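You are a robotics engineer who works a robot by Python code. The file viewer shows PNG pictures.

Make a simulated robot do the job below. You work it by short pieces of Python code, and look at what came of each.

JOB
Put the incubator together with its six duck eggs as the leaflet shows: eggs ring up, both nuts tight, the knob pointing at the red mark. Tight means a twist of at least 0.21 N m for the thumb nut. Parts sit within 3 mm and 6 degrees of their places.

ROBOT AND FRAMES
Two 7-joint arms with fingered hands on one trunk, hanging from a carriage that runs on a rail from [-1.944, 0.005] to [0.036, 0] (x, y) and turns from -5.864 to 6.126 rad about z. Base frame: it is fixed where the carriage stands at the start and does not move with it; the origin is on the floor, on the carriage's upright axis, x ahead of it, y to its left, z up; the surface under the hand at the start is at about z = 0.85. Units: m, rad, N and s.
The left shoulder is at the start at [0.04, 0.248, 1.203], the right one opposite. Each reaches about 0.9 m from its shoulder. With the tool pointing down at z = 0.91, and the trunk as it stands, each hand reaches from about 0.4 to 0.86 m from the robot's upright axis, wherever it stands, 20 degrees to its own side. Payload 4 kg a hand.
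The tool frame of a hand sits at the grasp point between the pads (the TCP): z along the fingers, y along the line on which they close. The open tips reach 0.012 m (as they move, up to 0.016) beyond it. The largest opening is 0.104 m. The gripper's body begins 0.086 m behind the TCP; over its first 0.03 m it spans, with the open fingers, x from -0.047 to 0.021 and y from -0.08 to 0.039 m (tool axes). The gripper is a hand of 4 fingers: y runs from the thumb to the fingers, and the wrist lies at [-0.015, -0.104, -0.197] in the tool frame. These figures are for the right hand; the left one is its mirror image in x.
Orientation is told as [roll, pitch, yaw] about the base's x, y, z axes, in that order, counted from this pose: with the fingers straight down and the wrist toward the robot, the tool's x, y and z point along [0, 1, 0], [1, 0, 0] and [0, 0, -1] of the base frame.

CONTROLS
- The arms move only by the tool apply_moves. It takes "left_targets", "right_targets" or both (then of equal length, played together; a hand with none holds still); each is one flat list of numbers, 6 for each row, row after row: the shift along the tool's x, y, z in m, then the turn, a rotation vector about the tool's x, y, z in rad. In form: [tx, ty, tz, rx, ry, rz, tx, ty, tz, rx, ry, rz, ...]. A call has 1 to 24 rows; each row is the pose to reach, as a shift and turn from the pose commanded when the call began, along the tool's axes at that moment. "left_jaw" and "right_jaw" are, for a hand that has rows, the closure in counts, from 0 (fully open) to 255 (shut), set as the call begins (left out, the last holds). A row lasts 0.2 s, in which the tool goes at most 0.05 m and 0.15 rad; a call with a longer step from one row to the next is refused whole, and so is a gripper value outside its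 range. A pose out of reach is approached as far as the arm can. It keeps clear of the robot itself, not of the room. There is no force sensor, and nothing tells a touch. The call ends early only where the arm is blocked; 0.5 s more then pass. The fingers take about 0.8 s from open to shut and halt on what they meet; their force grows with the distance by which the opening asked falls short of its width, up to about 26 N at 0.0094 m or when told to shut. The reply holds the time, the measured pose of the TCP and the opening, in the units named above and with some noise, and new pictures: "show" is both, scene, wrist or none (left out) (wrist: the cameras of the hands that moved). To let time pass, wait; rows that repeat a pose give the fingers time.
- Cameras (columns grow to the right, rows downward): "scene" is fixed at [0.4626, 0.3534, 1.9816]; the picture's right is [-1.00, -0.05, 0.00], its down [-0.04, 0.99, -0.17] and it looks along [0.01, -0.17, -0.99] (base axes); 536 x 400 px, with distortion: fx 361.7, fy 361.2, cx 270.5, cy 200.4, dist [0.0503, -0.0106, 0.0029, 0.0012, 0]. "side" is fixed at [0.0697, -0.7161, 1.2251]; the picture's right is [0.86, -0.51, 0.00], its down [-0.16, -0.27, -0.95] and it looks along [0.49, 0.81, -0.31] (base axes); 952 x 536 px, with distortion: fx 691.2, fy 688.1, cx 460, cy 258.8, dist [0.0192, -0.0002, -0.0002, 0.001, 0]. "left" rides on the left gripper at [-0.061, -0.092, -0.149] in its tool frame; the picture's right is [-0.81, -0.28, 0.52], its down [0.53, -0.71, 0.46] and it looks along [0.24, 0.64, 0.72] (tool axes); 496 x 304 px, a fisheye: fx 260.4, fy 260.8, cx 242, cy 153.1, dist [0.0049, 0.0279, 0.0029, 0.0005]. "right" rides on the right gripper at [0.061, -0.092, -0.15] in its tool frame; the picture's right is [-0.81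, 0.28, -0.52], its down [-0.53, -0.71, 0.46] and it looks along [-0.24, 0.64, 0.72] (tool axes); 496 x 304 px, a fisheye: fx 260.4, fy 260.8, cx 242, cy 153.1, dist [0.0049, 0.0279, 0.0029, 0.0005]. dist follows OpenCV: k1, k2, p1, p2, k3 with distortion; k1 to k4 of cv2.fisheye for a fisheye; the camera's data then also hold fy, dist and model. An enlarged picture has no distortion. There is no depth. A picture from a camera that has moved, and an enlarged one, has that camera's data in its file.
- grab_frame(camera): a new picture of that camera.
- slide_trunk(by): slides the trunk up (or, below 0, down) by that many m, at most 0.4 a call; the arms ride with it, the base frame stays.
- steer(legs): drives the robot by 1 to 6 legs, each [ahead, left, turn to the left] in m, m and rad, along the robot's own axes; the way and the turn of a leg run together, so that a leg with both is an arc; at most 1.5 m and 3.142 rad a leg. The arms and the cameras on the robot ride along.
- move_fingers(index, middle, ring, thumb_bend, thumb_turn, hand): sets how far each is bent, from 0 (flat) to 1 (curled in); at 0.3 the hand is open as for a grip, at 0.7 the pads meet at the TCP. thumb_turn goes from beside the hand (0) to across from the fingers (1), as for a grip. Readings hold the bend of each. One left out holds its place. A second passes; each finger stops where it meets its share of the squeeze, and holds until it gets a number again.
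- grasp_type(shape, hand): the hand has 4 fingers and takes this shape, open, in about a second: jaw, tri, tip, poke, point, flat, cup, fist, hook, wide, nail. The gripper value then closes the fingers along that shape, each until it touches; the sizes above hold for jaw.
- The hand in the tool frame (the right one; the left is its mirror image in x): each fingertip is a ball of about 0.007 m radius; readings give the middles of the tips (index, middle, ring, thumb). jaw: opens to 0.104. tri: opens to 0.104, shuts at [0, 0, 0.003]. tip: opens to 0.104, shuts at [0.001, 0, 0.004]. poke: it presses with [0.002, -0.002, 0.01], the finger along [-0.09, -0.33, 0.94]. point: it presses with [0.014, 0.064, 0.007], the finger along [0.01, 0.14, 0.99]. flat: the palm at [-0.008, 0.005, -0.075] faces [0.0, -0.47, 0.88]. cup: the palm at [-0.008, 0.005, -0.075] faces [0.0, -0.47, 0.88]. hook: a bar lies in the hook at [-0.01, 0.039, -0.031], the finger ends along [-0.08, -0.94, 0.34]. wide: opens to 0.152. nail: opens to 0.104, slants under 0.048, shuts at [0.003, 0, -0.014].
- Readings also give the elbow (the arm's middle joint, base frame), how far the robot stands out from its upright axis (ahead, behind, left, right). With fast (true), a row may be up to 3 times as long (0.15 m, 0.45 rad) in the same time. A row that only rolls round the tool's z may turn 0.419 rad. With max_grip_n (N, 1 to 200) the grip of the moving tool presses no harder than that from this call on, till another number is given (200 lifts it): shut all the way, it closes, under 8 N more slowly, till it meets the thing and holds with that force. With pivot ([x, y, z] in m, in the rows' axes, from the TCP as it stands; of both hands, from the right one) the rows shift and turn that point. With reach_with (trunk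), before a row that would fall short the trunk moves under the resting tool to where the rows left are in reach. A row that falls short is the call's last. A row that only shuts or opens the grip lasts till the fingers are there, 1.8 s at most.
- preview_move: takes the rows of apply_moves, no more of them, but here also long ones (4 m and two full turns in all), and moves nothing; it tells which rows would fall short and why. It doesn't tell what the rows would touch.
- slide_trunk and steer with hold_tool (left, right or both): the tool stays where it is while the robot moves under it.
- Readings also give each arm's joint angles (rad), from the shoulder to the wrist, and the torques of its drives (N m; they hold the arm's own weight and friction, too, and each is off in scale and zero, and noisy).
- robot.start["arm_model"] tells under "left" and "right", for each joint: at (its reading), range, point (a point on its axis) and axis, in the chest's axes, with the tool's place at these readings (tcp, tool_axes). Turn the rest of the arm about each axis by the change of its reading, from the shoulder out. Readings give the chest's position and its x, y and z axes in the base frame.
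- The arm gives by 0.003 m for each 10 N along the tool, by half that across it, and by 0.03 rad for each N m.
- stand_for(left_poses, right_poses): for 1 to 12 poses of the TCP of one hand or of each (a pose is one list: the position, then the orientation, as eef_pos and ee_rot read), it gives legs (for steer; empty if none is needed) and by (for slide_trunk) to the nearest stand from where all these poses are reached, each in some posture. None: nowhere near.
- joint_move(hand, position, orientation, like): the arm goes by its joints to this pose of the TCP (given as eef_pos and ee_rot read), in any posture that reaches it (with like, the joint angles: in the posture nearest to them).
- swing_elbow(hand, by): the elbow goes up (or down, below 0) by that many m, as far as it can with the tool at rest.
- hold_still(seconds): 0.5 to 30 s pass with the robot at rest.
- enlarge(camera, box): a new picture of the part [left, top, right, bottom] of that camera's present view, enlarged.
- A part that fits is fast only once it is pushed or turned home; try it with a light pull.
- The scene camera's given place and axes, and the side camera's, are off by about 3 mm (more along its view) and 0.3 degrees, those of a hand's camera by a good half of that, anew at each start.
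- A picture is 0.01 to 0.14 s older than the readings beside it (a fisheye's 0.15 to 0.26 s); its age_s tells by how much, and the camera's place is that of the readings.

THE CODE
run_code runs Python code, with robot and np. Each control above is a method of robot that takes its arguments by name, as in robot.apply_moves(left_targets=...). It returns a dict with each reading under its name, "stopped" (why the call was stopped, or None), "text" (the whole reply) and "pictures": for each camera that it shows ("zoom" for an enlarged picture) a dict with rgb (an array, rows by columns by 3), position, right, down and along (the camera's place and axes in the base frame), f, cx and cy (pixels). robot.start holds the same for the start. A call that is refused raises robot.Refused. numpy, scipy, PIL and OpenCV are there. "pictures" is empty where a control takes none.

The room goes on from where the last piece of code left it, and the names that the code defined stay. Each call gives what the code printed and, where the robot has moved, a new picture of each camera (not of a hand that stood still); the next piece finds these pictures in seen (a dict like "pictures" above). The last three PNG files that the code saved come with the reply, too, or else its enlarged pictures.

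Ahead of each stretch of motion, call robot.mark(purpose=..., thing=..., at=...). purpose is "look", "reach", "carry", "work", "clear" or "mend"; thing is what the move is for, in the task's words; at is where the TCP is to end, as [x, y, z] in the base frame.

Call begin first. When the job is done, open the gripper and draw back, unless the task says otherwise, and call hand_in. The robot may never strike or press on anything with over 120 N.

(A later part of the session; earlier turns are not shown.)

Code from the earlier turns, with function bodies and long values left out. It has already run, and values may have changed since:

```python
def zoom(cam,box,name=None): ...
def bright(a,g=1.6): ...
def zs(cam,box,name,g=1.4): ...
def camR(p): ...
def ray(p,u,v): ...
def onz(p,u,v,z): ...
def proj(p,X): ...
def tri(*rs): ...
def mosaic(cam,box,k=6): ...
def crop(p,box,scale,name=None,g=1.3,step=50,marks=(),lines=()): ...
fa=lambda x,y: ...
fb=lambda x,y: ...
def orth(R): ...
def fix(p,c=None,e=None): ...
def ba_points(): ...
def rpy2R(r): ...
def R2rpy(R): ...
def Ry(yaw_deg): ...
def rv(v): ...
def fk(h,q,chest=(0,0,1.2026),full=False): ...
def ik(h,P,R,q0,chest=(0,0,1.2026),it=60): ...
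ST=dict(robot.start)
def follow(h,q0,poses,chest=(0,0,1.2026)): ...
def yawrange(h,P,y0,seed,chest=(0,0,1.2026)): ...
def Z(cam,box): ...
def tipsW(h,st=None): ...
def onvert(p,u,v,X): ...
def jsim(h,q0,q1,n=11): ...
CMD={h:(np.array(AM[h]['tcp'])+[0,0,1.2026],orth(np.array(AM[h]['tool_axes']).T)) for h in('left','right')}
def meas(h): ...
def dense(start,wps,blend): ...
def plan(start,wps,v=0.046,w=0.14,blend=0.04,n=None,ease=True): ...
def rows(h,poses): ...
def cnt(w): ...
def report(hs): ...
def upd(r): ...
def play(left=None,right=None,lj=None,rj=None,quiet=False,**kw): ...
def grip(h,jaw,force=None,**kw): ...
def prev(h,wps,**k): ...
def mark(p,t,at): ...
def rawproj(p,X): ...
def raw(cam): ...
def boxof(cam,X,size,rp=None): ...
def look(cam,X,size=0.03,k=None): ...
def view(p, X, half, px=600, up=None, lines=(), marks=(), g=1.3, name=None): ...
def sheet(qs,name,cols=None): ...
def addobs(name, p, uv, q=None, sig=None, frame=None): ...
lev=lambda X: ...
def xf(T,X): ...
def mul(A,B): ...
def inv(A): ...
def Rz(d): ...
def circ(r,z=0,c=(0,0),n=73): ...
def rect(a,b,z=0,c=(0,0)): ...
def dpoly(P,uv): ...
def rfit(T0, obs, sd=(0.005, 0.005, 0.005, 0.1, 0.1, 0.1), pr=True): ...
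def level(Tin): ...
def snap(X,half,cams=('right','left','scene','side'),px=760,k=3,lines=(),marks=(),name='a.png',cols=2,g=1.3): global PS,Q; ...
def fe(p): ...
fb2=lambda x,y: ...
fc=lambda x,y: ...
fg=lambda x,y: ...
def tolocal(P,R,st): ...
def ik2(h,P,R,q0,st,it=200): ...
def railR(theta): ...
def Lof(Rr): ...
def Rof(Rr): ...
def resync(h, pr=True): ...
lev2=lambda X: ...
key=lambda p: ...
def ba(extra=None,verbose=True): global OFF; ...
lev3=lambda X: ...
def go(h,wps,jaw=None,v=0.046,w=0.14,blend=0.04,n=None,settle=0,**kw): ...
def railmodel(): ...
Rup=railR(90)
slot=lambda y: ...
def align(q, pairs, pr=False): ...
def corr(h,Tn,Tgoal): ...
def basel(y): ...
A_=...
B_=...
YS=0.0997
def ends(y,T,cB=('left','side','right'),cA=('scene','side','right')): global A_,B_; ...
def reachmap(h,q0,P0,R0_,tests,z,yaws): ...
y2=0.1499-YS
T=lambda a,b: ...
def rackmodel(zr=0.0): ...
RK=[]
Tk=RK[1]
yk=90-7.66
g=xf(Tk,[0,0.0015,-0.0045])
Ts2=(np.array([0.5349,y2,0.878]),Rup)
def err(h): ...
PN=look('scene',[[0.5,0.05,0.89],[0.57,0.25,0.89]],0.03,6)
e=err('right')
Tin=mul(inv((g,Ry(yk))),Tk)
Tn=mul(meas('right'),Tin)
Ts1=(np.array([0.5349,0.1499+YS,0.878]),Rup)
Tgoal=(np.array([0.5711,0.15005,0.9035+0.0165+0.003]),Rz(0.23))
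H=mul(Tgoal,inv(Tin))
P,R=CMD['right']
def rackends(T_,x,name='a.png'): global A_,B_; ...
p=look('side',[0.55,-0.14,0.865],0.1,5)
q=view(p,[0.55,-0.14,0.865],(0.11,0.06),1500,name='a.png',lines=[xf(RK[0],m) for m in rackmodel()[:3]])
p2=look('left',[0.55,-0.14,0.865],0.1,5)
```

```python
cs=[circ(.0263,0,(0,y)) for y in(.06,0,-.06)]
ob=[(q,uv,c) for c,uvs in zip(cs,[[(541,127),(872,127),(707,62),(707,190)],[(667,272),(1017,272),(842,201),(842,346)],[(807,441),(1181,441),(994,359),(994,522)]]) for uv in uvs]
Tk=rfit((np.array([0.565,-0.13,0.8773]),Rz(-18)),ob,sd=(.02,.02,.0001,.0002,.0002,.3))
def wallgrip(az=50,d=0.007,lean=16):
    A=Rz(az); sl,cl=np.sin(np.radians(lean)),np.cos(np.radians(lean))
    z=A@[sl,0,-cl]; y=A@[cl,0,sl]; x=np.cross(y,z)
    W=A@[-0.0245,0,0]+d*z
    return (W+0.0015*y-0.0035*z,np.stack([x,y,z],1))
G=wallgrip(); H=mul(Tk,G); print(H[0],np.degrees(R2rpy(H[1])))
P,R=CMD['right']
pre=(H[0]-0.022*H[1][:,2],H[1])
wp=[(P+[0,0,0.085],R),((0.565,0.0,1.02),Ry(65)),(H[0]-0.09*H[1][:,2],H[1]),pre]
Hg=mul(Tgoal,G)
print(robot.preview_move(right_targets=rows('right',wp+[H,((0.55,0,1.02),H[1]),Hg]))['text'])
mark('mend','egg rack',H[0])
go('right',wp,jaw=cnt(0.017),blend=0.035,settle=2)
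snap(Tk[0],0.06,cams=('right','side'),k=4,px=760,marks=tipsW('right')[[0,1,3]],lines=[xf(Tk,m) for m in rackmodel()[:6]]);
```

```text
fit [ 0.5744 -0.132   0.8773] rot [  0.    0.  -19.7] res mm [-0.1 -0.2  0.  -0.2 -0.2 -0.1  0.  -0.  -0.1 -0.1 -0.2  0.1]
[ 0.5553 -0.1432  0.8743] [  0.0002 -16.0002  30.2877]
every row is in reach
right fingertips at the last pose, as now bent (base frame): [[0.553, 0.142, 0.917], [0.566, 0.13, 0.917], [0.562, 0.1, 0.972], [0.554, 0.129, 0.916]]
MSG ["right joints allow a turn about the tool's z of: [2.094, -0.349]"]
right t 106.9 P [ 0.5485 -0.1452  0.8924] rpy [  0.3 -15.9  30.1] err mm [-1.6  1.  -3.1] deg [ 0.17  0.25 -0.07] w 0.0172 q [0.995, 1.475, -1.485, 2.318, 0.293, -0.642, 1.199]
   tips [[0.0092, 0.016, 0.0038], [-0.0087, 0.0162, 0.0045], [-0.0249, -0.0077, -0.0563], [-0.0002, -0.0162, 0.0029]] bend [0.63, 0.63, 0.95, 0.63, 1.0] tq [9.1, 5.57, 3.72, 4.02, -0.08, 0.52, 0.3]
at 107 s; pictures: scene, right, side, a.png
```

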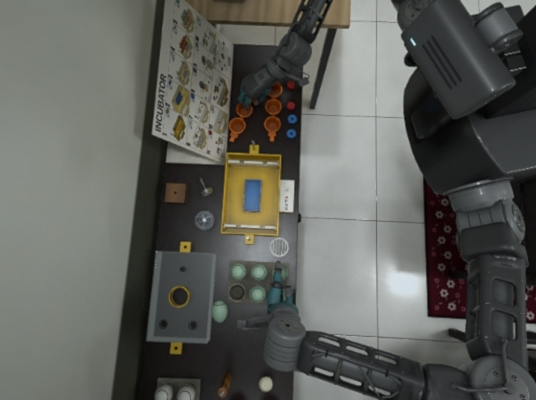

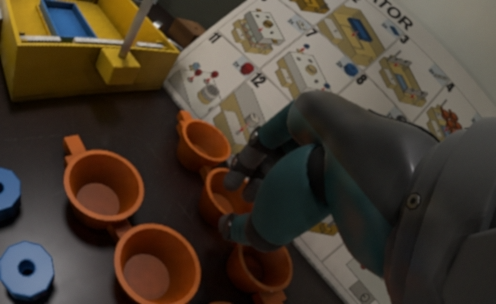

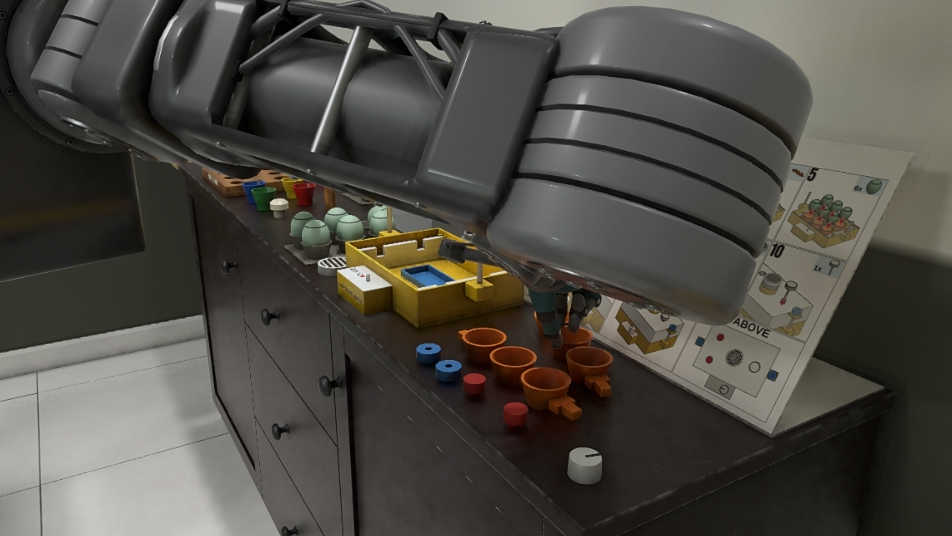

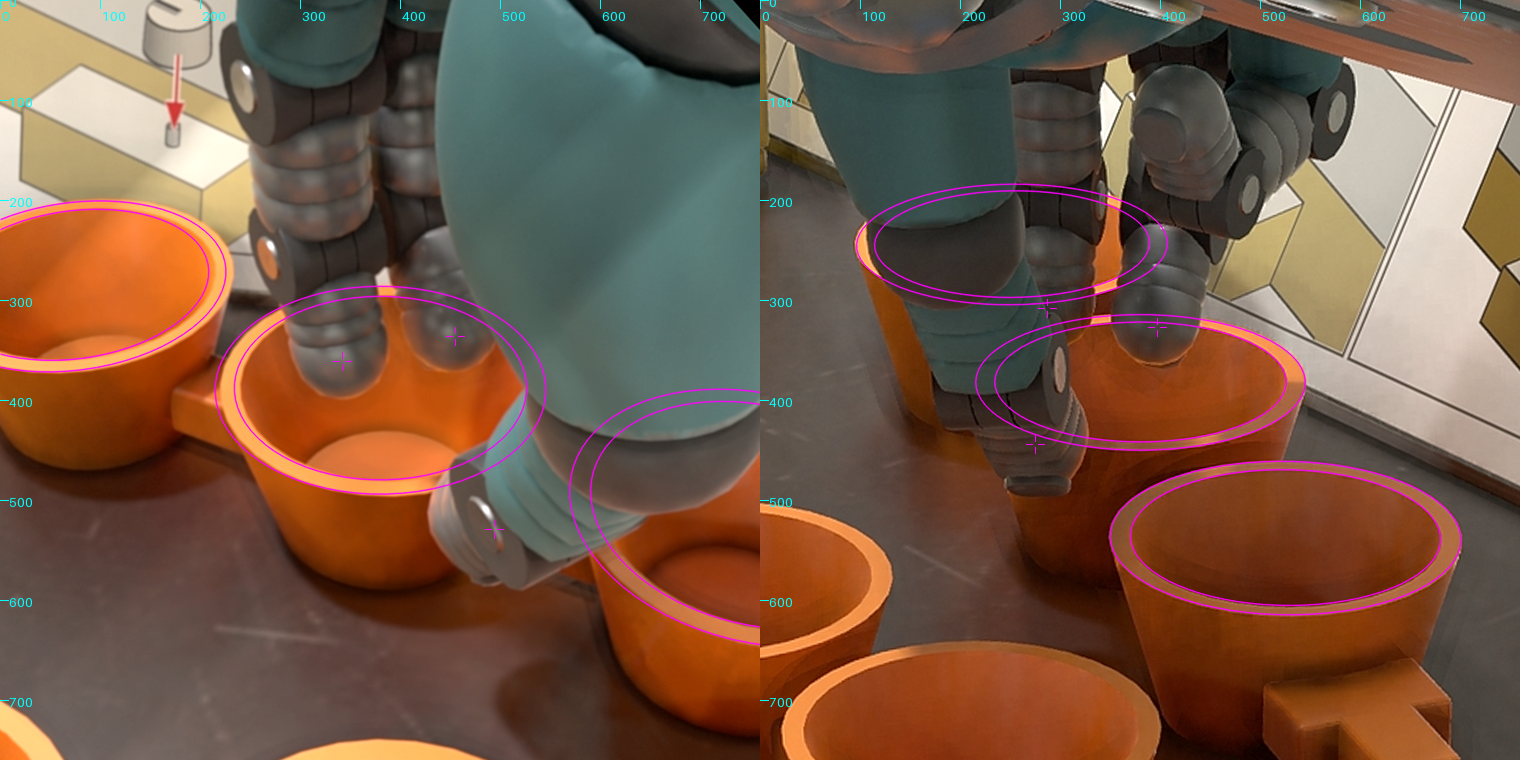

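```python
import inspect
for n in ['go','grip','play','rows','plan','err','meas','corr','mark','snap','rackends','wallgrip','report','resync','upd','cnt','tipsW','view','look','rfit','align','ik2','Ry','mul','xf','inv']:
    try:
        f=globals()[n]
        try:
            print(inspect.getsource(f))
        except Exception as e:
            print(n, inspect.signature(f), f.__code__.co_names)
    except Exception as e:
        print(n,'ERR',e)
print(H); print(Tk); print(G)
print(ST.keys())
report()
```

```text
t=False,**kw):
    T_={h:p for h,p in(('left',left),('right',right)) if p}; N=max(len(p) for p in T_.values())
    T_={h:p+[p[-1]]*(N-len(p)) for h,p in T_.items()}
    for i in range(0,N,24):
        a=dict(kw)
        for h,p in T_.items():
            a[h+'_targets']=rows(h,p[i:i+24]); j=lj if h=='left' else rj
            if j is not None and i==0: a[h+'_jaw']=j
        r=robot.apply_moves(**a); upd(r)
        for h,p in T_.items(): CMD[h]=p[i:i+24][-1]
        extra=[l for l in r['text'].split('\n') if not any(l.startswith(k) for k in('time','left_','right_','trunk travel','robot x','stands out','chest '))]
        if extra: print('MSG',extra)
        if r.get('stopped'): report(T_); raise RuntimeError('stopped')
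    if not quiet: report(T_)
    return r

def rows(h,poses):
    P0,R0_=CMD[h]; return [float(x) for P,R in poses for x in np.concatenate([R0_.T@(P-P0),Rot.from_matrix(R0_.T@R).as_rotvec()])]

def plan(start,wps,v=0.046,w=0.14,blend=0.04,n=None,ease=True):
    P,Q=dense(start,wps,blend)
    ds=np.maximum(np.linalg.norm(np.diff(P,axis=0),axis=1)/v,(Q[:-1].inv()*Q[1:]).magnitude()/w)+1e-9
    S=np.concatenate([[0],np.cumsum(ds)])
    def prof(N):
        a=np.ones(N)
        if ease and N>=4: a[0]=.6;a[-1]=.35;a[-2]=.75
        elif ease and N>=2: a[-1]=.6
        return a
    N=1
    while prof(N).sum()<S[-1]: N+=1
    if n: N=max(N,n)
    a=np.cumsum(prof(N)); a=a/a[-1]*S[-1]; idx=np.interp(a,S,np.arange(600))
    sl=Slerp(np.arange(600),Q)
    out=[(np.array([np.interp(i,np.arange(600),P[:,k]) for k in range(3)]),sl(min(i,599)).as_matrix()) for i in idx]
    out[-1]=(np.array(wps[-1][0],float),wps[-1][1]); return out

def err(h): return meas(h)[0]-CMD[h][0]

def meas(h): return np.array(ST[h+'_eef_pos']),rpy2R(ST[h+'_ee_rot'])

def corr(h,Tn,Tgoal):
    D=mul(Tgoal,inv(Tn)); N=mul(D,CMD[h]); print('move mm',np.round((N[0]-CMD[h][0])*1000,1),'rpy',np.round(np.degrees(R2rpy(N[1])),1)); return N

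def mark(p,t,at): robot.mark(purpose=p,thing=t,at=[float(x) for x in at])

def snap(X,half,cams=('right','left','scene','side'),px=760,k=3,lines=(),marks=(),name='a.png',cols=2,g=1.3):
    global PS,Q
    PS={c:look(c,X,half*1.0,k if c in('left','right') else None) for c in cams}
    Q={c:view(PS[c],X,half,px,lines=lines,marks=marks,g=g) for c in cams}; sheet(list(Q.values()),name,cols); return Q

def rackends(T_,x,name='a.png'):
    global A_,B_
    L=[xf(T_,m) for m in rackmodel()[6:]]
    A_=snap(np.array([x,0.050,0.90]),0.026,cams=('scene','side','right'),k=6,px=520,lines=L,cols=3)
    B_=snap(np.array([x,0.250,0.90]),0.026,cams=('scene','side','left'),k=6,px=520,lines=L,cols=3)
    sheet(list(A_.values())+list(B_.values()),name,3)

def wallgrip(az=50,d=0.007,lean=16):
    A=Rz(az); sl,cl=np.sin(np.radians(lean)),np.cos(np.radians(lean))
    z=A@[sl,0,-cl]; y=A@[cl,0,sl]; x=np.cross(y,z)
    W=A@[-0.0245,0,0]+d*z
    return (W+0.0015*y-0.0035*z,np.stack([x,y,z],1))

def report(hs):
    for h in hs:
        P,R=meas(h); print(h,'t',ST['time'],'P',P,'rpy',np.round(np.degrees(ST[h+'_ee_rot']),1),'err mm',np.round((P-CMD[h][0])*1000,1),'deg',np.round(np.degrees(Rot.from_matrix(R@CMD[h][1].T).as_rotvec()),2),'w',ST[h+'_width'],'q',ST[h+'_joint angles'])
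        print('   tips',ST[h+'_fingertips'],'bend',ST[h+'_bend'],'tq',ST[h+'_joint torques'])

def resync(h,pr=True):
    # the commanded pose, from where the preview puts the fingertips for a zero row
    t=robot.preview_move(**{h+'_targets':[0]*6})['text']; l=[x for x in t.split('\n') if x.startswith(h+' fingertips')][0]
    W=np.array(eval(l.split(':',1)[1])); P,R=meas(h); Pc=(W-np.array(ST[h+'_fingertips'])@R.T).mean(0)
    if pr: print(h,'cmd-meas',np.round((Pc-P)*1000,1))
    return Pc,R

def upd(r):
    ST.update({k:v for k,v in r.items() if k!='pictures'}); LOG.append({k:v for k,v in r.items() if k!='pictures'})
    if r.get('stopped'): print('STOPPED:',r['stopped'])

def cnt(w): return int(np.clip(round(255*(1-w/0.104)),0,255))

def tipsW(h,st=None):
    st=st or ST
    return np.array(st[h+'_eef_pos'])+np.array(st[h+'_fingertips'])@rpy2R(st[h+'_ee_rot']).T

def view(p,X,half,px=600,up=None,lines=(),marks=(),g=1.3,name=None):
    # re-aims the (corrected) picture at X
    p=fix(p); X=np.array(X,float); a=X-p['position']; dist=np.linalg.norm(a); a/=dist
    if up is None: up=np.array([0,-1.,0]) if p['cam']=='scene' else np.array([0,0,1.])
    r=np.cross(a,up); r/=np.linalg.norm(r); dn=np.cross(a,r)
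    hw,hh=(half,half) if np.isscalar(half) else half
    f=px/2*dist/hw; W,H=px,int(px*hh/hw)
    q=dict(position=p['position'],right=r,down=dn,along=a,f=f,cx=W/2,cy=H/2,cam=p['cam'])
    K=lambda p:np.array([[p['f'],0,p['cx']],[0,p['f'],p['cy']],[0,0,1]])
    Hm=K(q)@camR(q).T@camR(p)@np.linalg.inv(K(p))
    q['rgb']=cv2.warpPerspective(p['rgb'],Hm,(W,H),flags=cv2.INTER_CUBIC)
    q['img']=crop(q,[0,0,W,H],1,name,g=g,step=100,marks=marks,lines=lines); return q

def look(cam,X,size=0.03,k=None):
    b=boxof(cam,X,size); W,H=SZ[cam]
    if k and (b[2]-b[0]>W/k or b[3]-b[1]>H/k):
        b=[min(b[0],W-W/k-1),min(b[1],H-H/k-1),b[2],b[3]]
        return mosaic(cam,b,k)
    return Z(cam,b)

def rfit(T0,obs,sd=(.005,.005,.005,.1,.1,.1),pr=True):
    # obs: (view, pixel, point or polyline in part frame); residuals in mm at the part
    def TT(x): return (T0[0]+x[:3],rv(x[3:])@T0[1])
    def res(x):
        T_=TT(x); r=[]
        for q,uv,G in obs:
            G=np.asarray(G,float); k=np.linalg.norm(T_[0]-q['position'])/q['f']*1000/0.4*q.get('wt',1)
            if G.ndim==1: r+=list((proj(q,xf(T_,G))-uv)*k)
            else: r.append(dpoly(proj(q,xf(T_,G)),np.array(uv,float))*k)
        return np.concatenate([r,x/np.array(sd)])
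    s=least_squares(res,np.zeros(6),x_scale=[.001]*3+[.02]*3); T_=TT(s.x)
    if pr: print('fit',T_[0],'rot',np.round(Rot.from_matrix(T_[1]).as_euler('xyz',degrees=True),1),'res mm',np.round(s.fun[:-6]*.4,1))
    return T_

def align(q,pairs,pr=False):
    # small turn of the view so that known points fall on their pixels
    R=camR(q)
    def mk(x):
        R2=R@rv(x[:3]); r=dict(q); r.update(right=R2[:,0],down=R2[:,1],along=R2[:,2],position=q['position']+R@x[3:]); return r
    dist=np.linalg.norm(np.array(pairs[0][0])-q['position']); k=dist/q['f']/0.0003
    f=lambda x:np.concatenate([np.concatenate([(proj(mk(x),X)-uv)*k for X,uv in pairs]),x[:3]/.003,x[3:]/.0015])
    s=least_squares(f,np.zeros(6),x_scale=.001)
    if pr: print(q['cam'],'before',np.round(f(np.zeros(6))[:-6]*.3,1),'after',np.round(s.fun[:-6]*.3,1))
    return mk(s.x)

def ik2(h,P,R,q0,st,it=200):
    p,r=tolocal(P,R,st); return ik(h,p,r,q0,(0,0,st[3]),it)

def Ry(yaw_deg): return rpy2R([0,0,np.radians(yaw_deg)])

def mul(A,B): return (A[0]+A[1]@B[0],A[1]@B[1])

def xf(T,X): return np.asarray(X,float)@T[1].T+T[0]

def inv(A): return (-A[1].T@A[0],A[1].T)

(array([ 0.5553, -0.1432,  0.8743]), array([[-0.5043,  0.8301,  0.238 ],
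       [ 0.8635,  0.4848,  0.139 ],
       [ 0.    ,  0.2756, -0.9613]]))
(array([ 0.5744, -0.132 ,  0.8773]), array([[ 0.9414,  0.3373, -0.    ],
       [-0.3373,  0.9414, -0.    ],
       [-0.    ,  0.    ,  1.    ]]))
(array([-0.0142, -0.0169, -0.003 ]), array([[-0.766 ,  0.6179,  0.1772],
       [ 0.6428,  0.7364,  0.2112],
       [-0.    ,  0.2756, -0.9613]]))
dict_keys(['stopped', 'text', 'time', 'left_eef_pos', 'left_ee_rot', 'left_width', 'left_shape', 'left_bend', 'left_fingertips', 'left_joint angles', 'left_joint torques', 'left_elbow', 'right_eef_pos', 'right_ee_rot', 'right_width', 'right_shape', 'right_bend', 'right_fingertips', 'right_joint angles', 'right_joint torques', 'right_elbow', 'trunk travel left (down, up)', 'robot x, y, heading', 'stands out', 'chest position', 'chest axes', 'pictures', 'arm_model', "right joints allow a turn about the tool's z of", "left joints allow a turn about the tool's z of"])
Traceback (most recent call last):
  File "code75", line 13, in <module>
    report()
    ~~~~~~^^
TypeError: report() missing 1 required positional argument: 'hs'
at 107 s; pictures: none, as the robot has not moved
```

```python
report(['left','right'])
L=[xf(Tk,m) for m in rackmodel()]
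snap(Tk[0],0.07,cams=('right','scene','side'),k=3,px=600,lines=L,cols=3)
```

```text
left t 106.9 P [0.4493 0.3792 1.0807] rpy [ 0.5 60.2 90.5] err mm [-0.7 -0.8  0.7] deg [-0.16  0.23  0.07] w 0.0607 q [-0.81, 2.124, 0.745, 1.677, 2.339, -1.33, 1.705]
   tips [[-0.0089, 0.0363, 0.0036], [0.0078, 0.0389, 0.0036], [0.0249, -0.0071, -0.0559], [-0.0003, -0.0383, 0.0024]] bend [0.47, 0.46, 0.95, 0.46, 1.0] tq [12.52, 5.97, 8.26, -2.76, 0.37, 0.21, -0.1]
right t 106.9 P [ 0.5485 -0.1452  0.8924] rpy [  0.3 -15.9  30.1] err mm [-1.6  1.  -3.1] deg [ 0.17  0.25 -0.07] w 0.0172 q [0.995, 1.475, -1.485, 2.318, 0.293, -0.642, 1.199]
   tips [[0.0092, 0.016, 0.0038], [-0.0087, 0.0162, 0.0045], [-0.0249, -0.0077, -0.0563], [-0.0002, -0.0162, 0.0029]] bend [0.63, 0.63, 0.95, 0.63, 1.0] tq [9.1, 5.57, 3.72, 4.02, -0.08, 0.52, 0.3]
at 107 s; pictures: a.png
```

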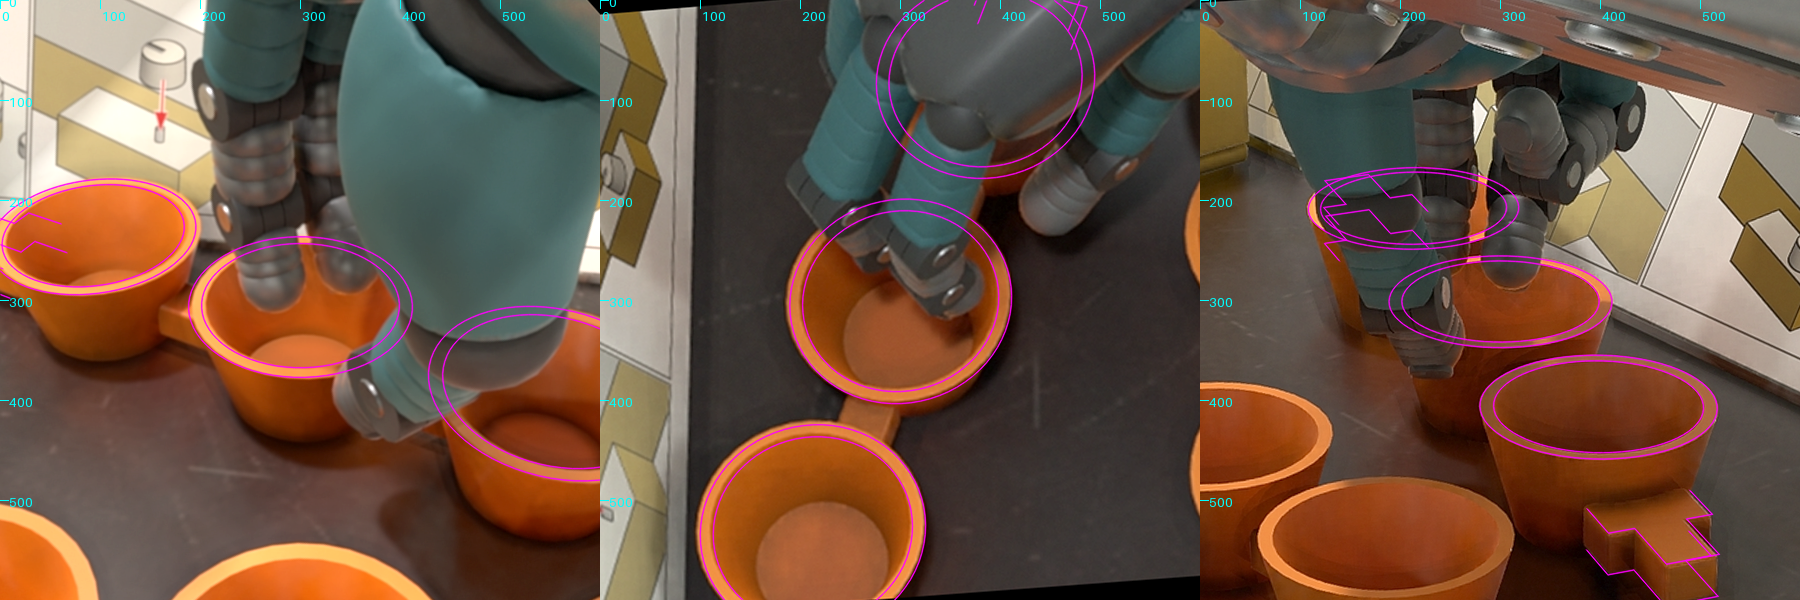

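```python
mark('mend','egg rack',H[0])
Hc=(H[0]-0.6*err('right'),H[1])
go('right',[Hc],v=0.015,settle=0)
print(meas('right')[0]-H[0])
play(right=[CMD['right']]*3,rj=255,max_grip_n=15)
snap(Tk[0],0.07,cams=('right','scene','side'),k=3,px=600,lines=L,cols=3)
```

```text
MSG ["right joints allow a turn about the tool's z of: [2.094, -0.349]"]
right t 107.8 P [ 0.5577 -0.1436  0.8747] rpy [  0.3 -15.8  30.1] err mm [ 1.5  0.2 -1.5] deg [ 0.12  0.35 -0.07] w 0.0172 q [0.965, 1.438, -1.492, 2.267, 0.237, -0.623, 1.23]
   tips [[0.0092, 0.016, 0.0038], [-0.0087, 0.0162, 0.0045], [-0.0249, -0.0077, -0.0563], [-0.0002, -0.0162, 0.0029]] bend [0.63, 0.63, 0.95, 0.63, 1.0] tq [8.56, 5.9, 3.62, 3.89, -0.29, 0.44, 0.45]
[ 0.0024 -0.0004  0.0004]
MSG ["right joints allow a turn about the tool's z of: [2.094, -0.349]"]
right t 109.3 P [ 0.5575 -0.1435  0.8749] rpy [  0.3 -15.9  30.1] err mm [ 1.3  0.3 -1.3] deg [ 0.17  0.25 -0.07] w 0.0001 q [0.965, 1.438, -1.492, 2.269, 0.236, -0.625, 1.232]
   tips [[0.0087, 0.0014, 0.0044], [-0.008, 0.0067, 0.0047], [-0.0253, -0.0072, -0.0608], [-0.0013, -0.01, 0.0039]] bend [0.7, 0.7, 0.99, 0.69, 1.0] tq [9.0, 5.76, 3.66, 3.84, -0.05, 0.48, 0.26]
at 109 s; pictures: scene, right, side, a.png
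```

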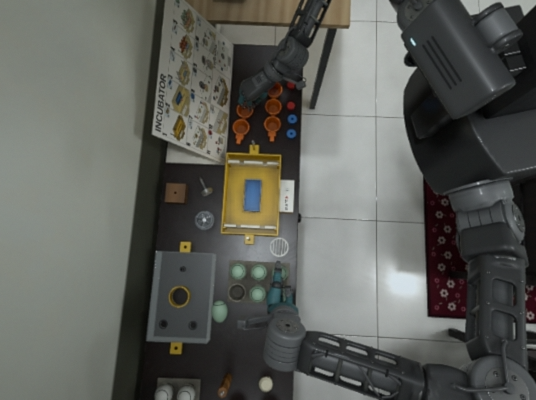

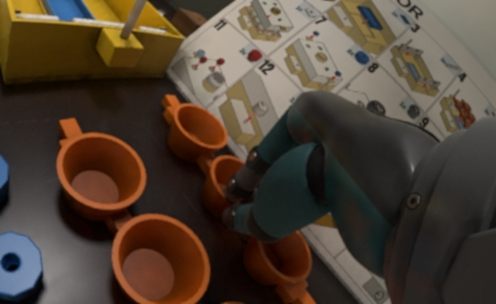

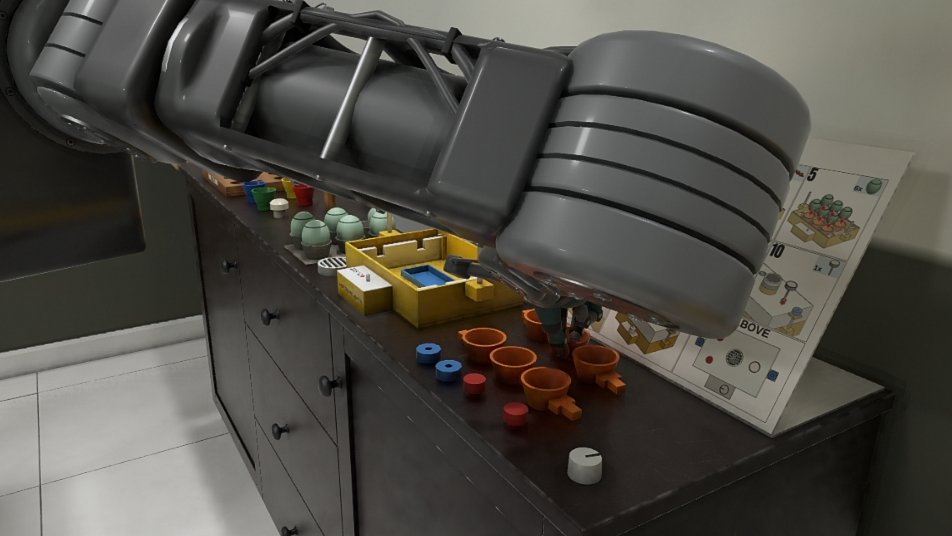

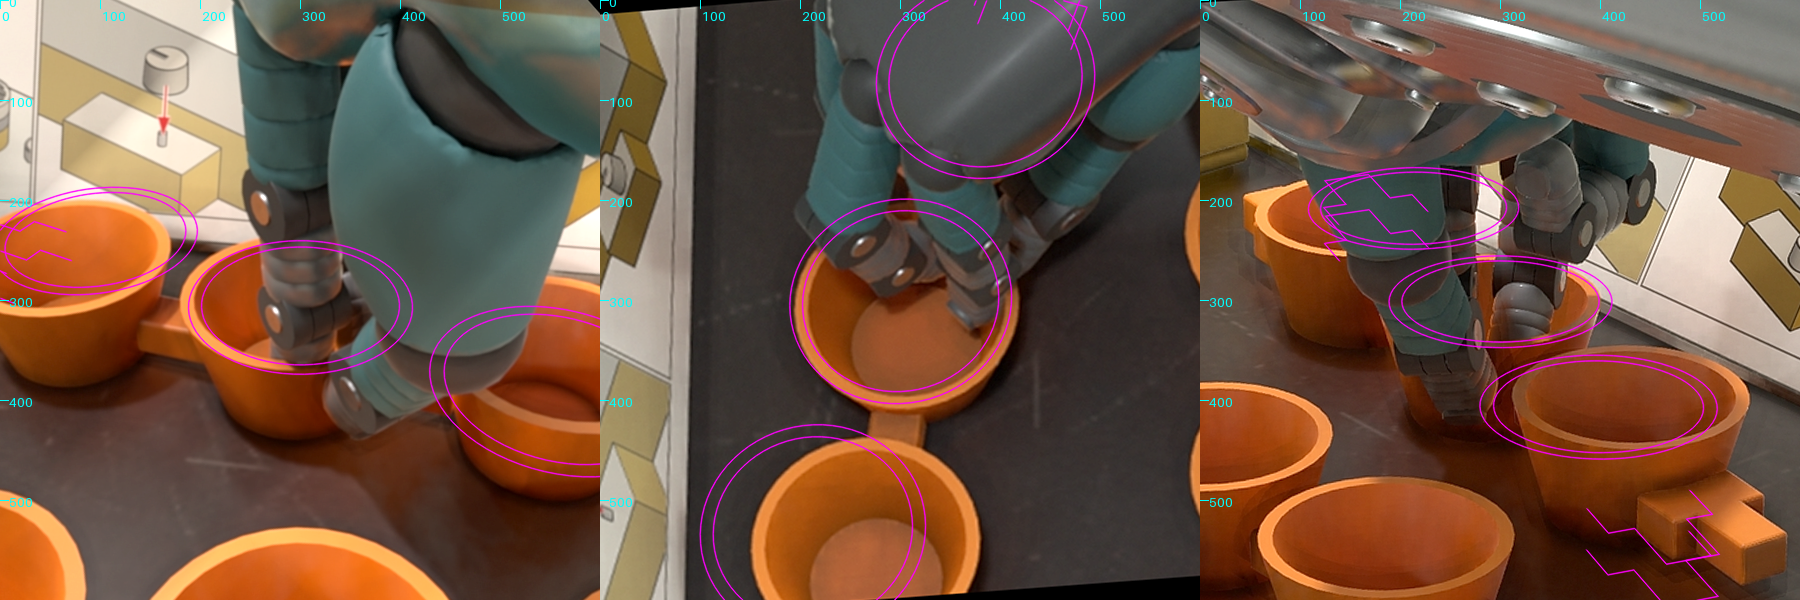

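```python
W=tipsW('right'); print(W)
snap(np.array([0.558,-0.142,0.872]),0.035,cams=('right','scene','side'),k=6,px=600,marks=[w for w in W[[0,1,3]]],cols=3)
A1=dict(Q)
snap(Tk[0],0.12,cams=('right','scene','side'),k=3,px=600,cols=3,name='b.png')
```

```text
[[ 0.5553 -0.1347  0.8711]
 [ 0.5682 -0.1465  0.8722]
 [ 0.55   -0.1775  0.9313]
 [ 0.5507 -0.1489  0.8684]]
at 109 s; pictures: a.png, b.png
```

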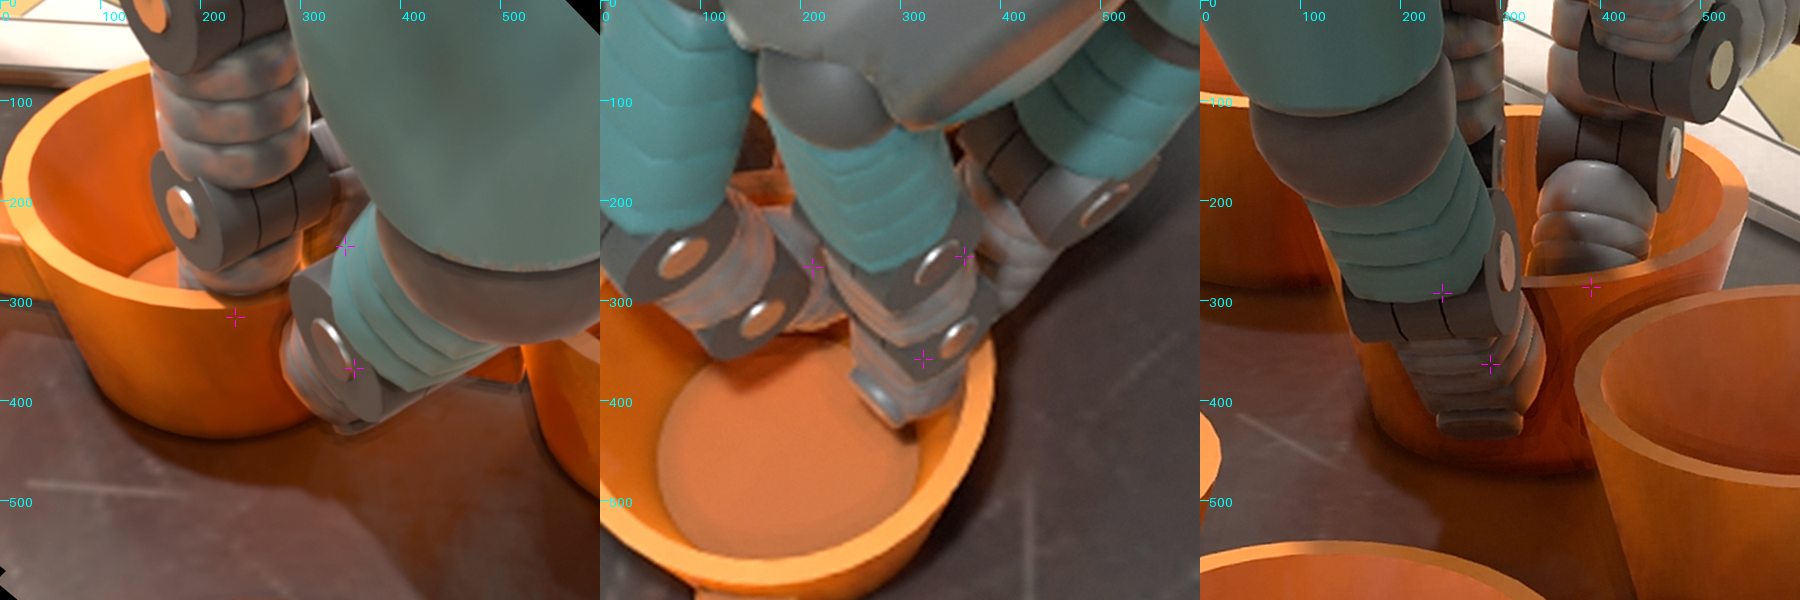

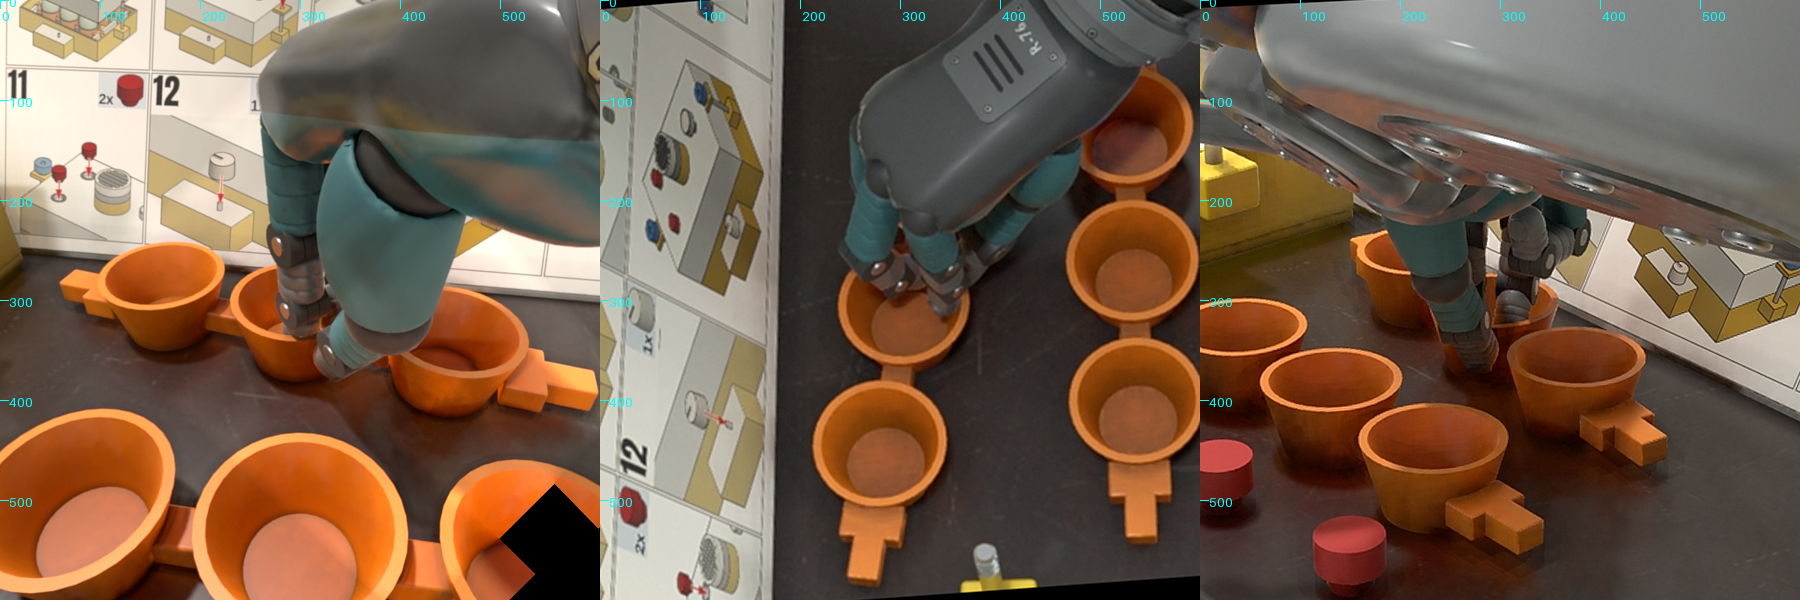

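```python
mark('carry','egg rack',[0.5543,0.1388,0.92])
P,R=CMD['right']
go('right',[(P+[0,0,0.03],R)],v=0.012,settle=1)
snap(Tk[0]+[0,0,0.03],0.12,cams=('right','scene','side'),k=3,px=600,cols=3,name='b.png')
```

```text
MSG ["right joints allow a turn about the tool's z of: [2.094, -0.175]"]
right t 110.3 P [ 0.5564 -0.1435  0.9069] rpy [  0.2 -15.9  30.1] err mm [0.2 0.3 0.7] deg [ 0.08  0.19 -0.1 ] w 0.0001 q [1.012, 1.478, -1.456, 2.318, 0.367, -0.651, 1.147]
   tips [[0.0087, 0.0014, 0.0044], [-0.0089, 0.0066, 0.004], [-0.0243, -0.0047, -0.0646], [-0.0013, -0.01, 0.0039]] bend [0.69, 0.7, 1.0, 0.69, 1.0] tq [9.05, 4.75, 4.56, 3.29, -0.21, 0.69, 0.35]
at 110 s; pictures: scene, right, side, b.png
```

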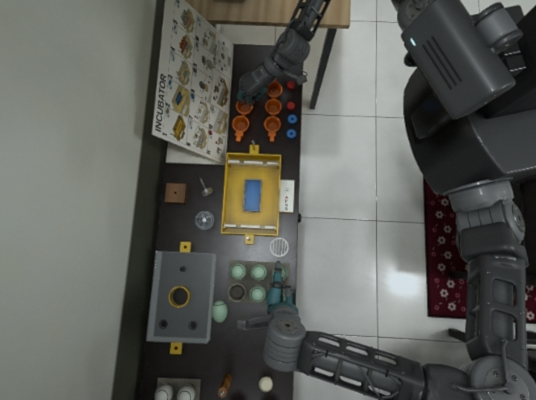

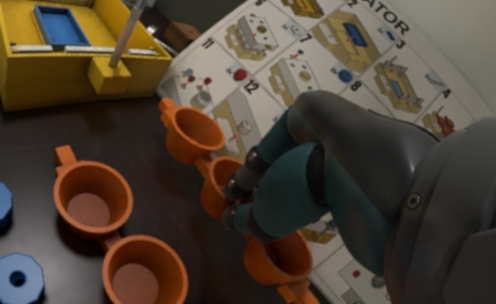

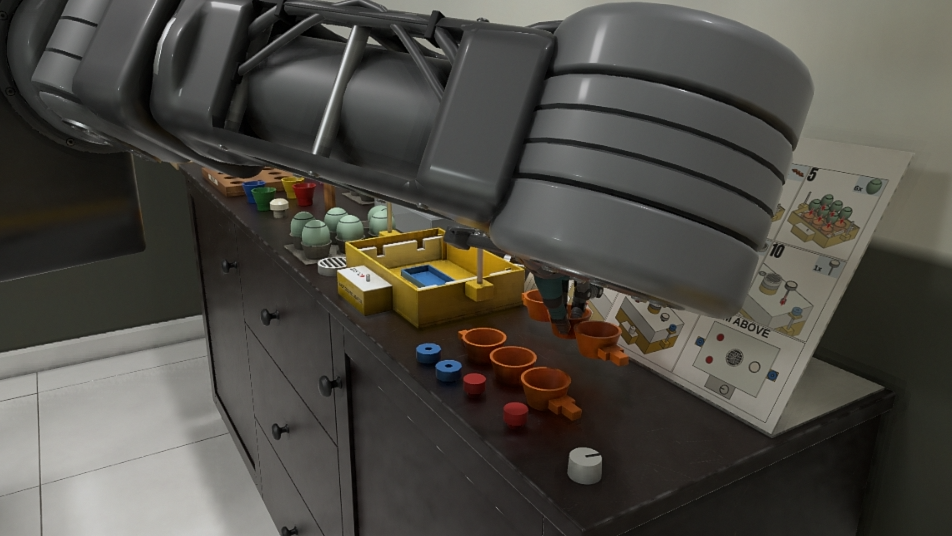

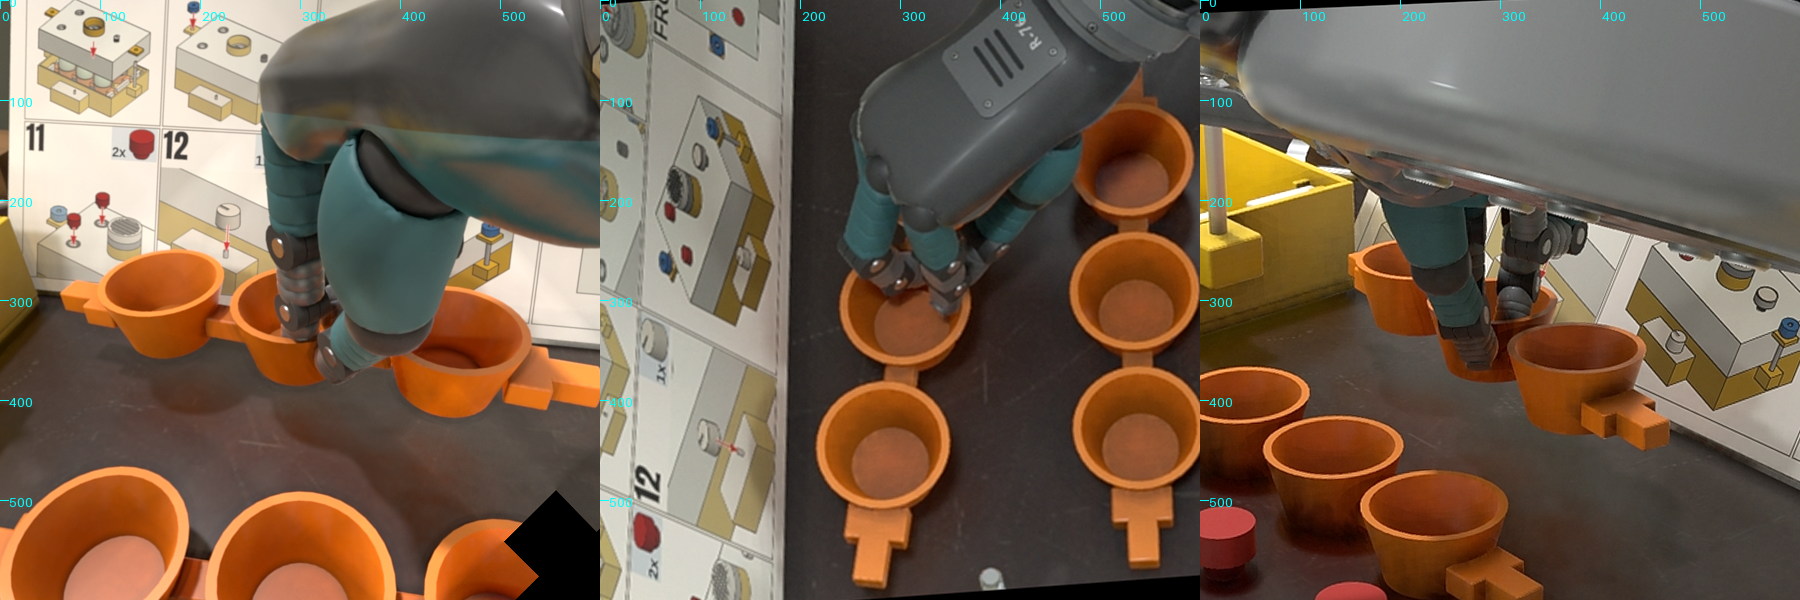

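```python
M=rackmodel(); cm,c0,cp=M[0],M[1],M[2]
obs=[(Q['scene'],p,cp) for p in[(216,447),(349,443),(283,381),(283,509)]]+[(Q['scene'],p,c0) for p in[(240,308),(370,307),(303,367)]]
obs+=[(Q['side'],p,cm) for p in[(308,347),(446,349),(375,323),(378,374)]]+[(Q['right'],p,cp) for p in[(98,290),(224,276),(165,250),(160,315)]]
T1=rfit((np.array([0.573,-0.131,0.907]),Rz(-7)),obs)
L=[xf(T1,m) for m in M]
snap(T1[0],0.12,cams=('right','scene','side'),k=3,px=640,cols=3,name='b.png',lines=L)
Gk=mul(inv(T1),meas('right'))
Tgoal=(np.array([0.5711,0.15005,0.923]),Rz(0.23))
Hg=mul(Tgoal,Gk); print(Hg[0],np.degrees(R2rpy(Hg[1])))
```

```text
fit [ 0.5725 -0.1301  0.9073] rot [-1.4  0.7 -8.9] res mm [ 0.1  0.5  0.8  0.6  0.1  0.3  0.9 -0.1  0.1 -0.2 -0.2 -0.1  0.7  0.3 -0.3]
[0.5574 0.1343 0.9221] [  0.8959 -17.3135  39.0511]
at 110 s; pictures: b.png
```

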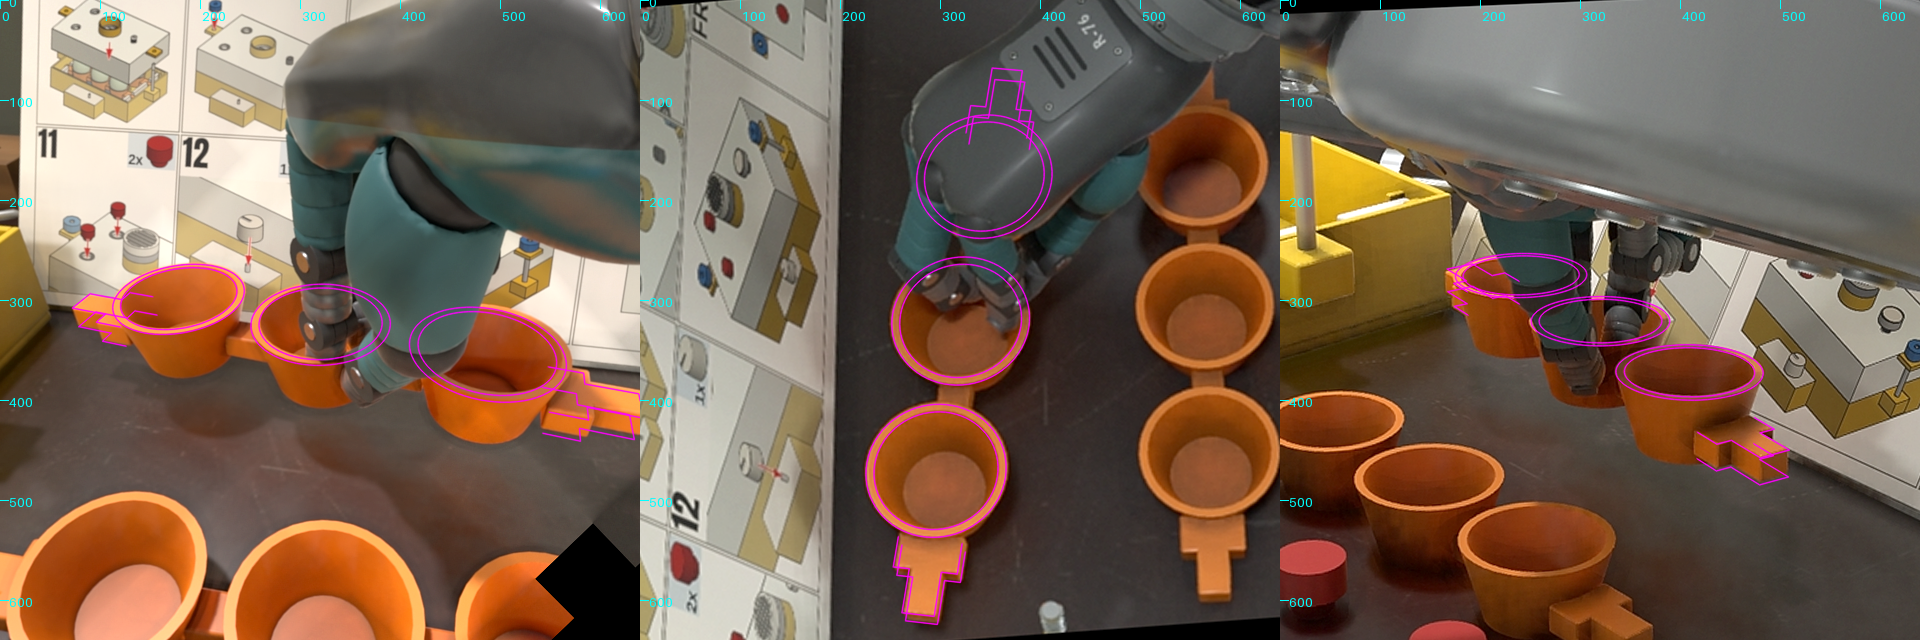

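```python
mark('carry','egg rack',Hg[0]-[0,0,0.0195])
P,R=CMD['right']
Hh=(Hg[0]+[0,0,0.003],Hg[1])
wps=[(np.array([0.558,-0.140,1.02]),Hg[1]),(np.array([Hg[0][0],Hg[0][1],1.02]),Hg[1]),Hh]
prev('right',wps,v=0.04)
go('right',wps,v=0.04,blend=0.05,settle=2)
T1=mul(meas('right'),inv(Gk)); print(T1[0])
rackends(T1,0.571)
```

```text
13 every row is in reach
right fingertips at the last pose, as now bent (base frame): [[0.555, 0.143, 0.922], [0.569, 0.132, 0.923], [0.555, 0.099, 0.985], [0.551, 0.128, 0.919]]
MSG ["right joints allow a turn about the tool's z of: [2.094, -0.698]"]
right t 113.4 P [0.5584 0.1336 0.9264] rpy [  1.  -17.2  38.8] err mm [ 1.  -0.7  1.3] deg [ 0.02  0.18 -0.22] w 0.0001 q [1.176, 0.648, -1.485, 1.997, 0.389, -1.033, 1.166]
   tips [[0.0081, 0.0029, 0.0036], [-0.0088, 0.0075, 0.0042], [-0.0248, -0.0043, -0.0656], [-0.0013, -0.01, 0.0039]] bend [0.69, 0.7, 1.0, 0.69, 1.0] tq [16.29, 0.8, 4.84, 4.04, -0.55, 0.75, 0.34]
[0.5722 0.1493 0.9273]
at 113 s; pictures: scene, right, side, a.png
```

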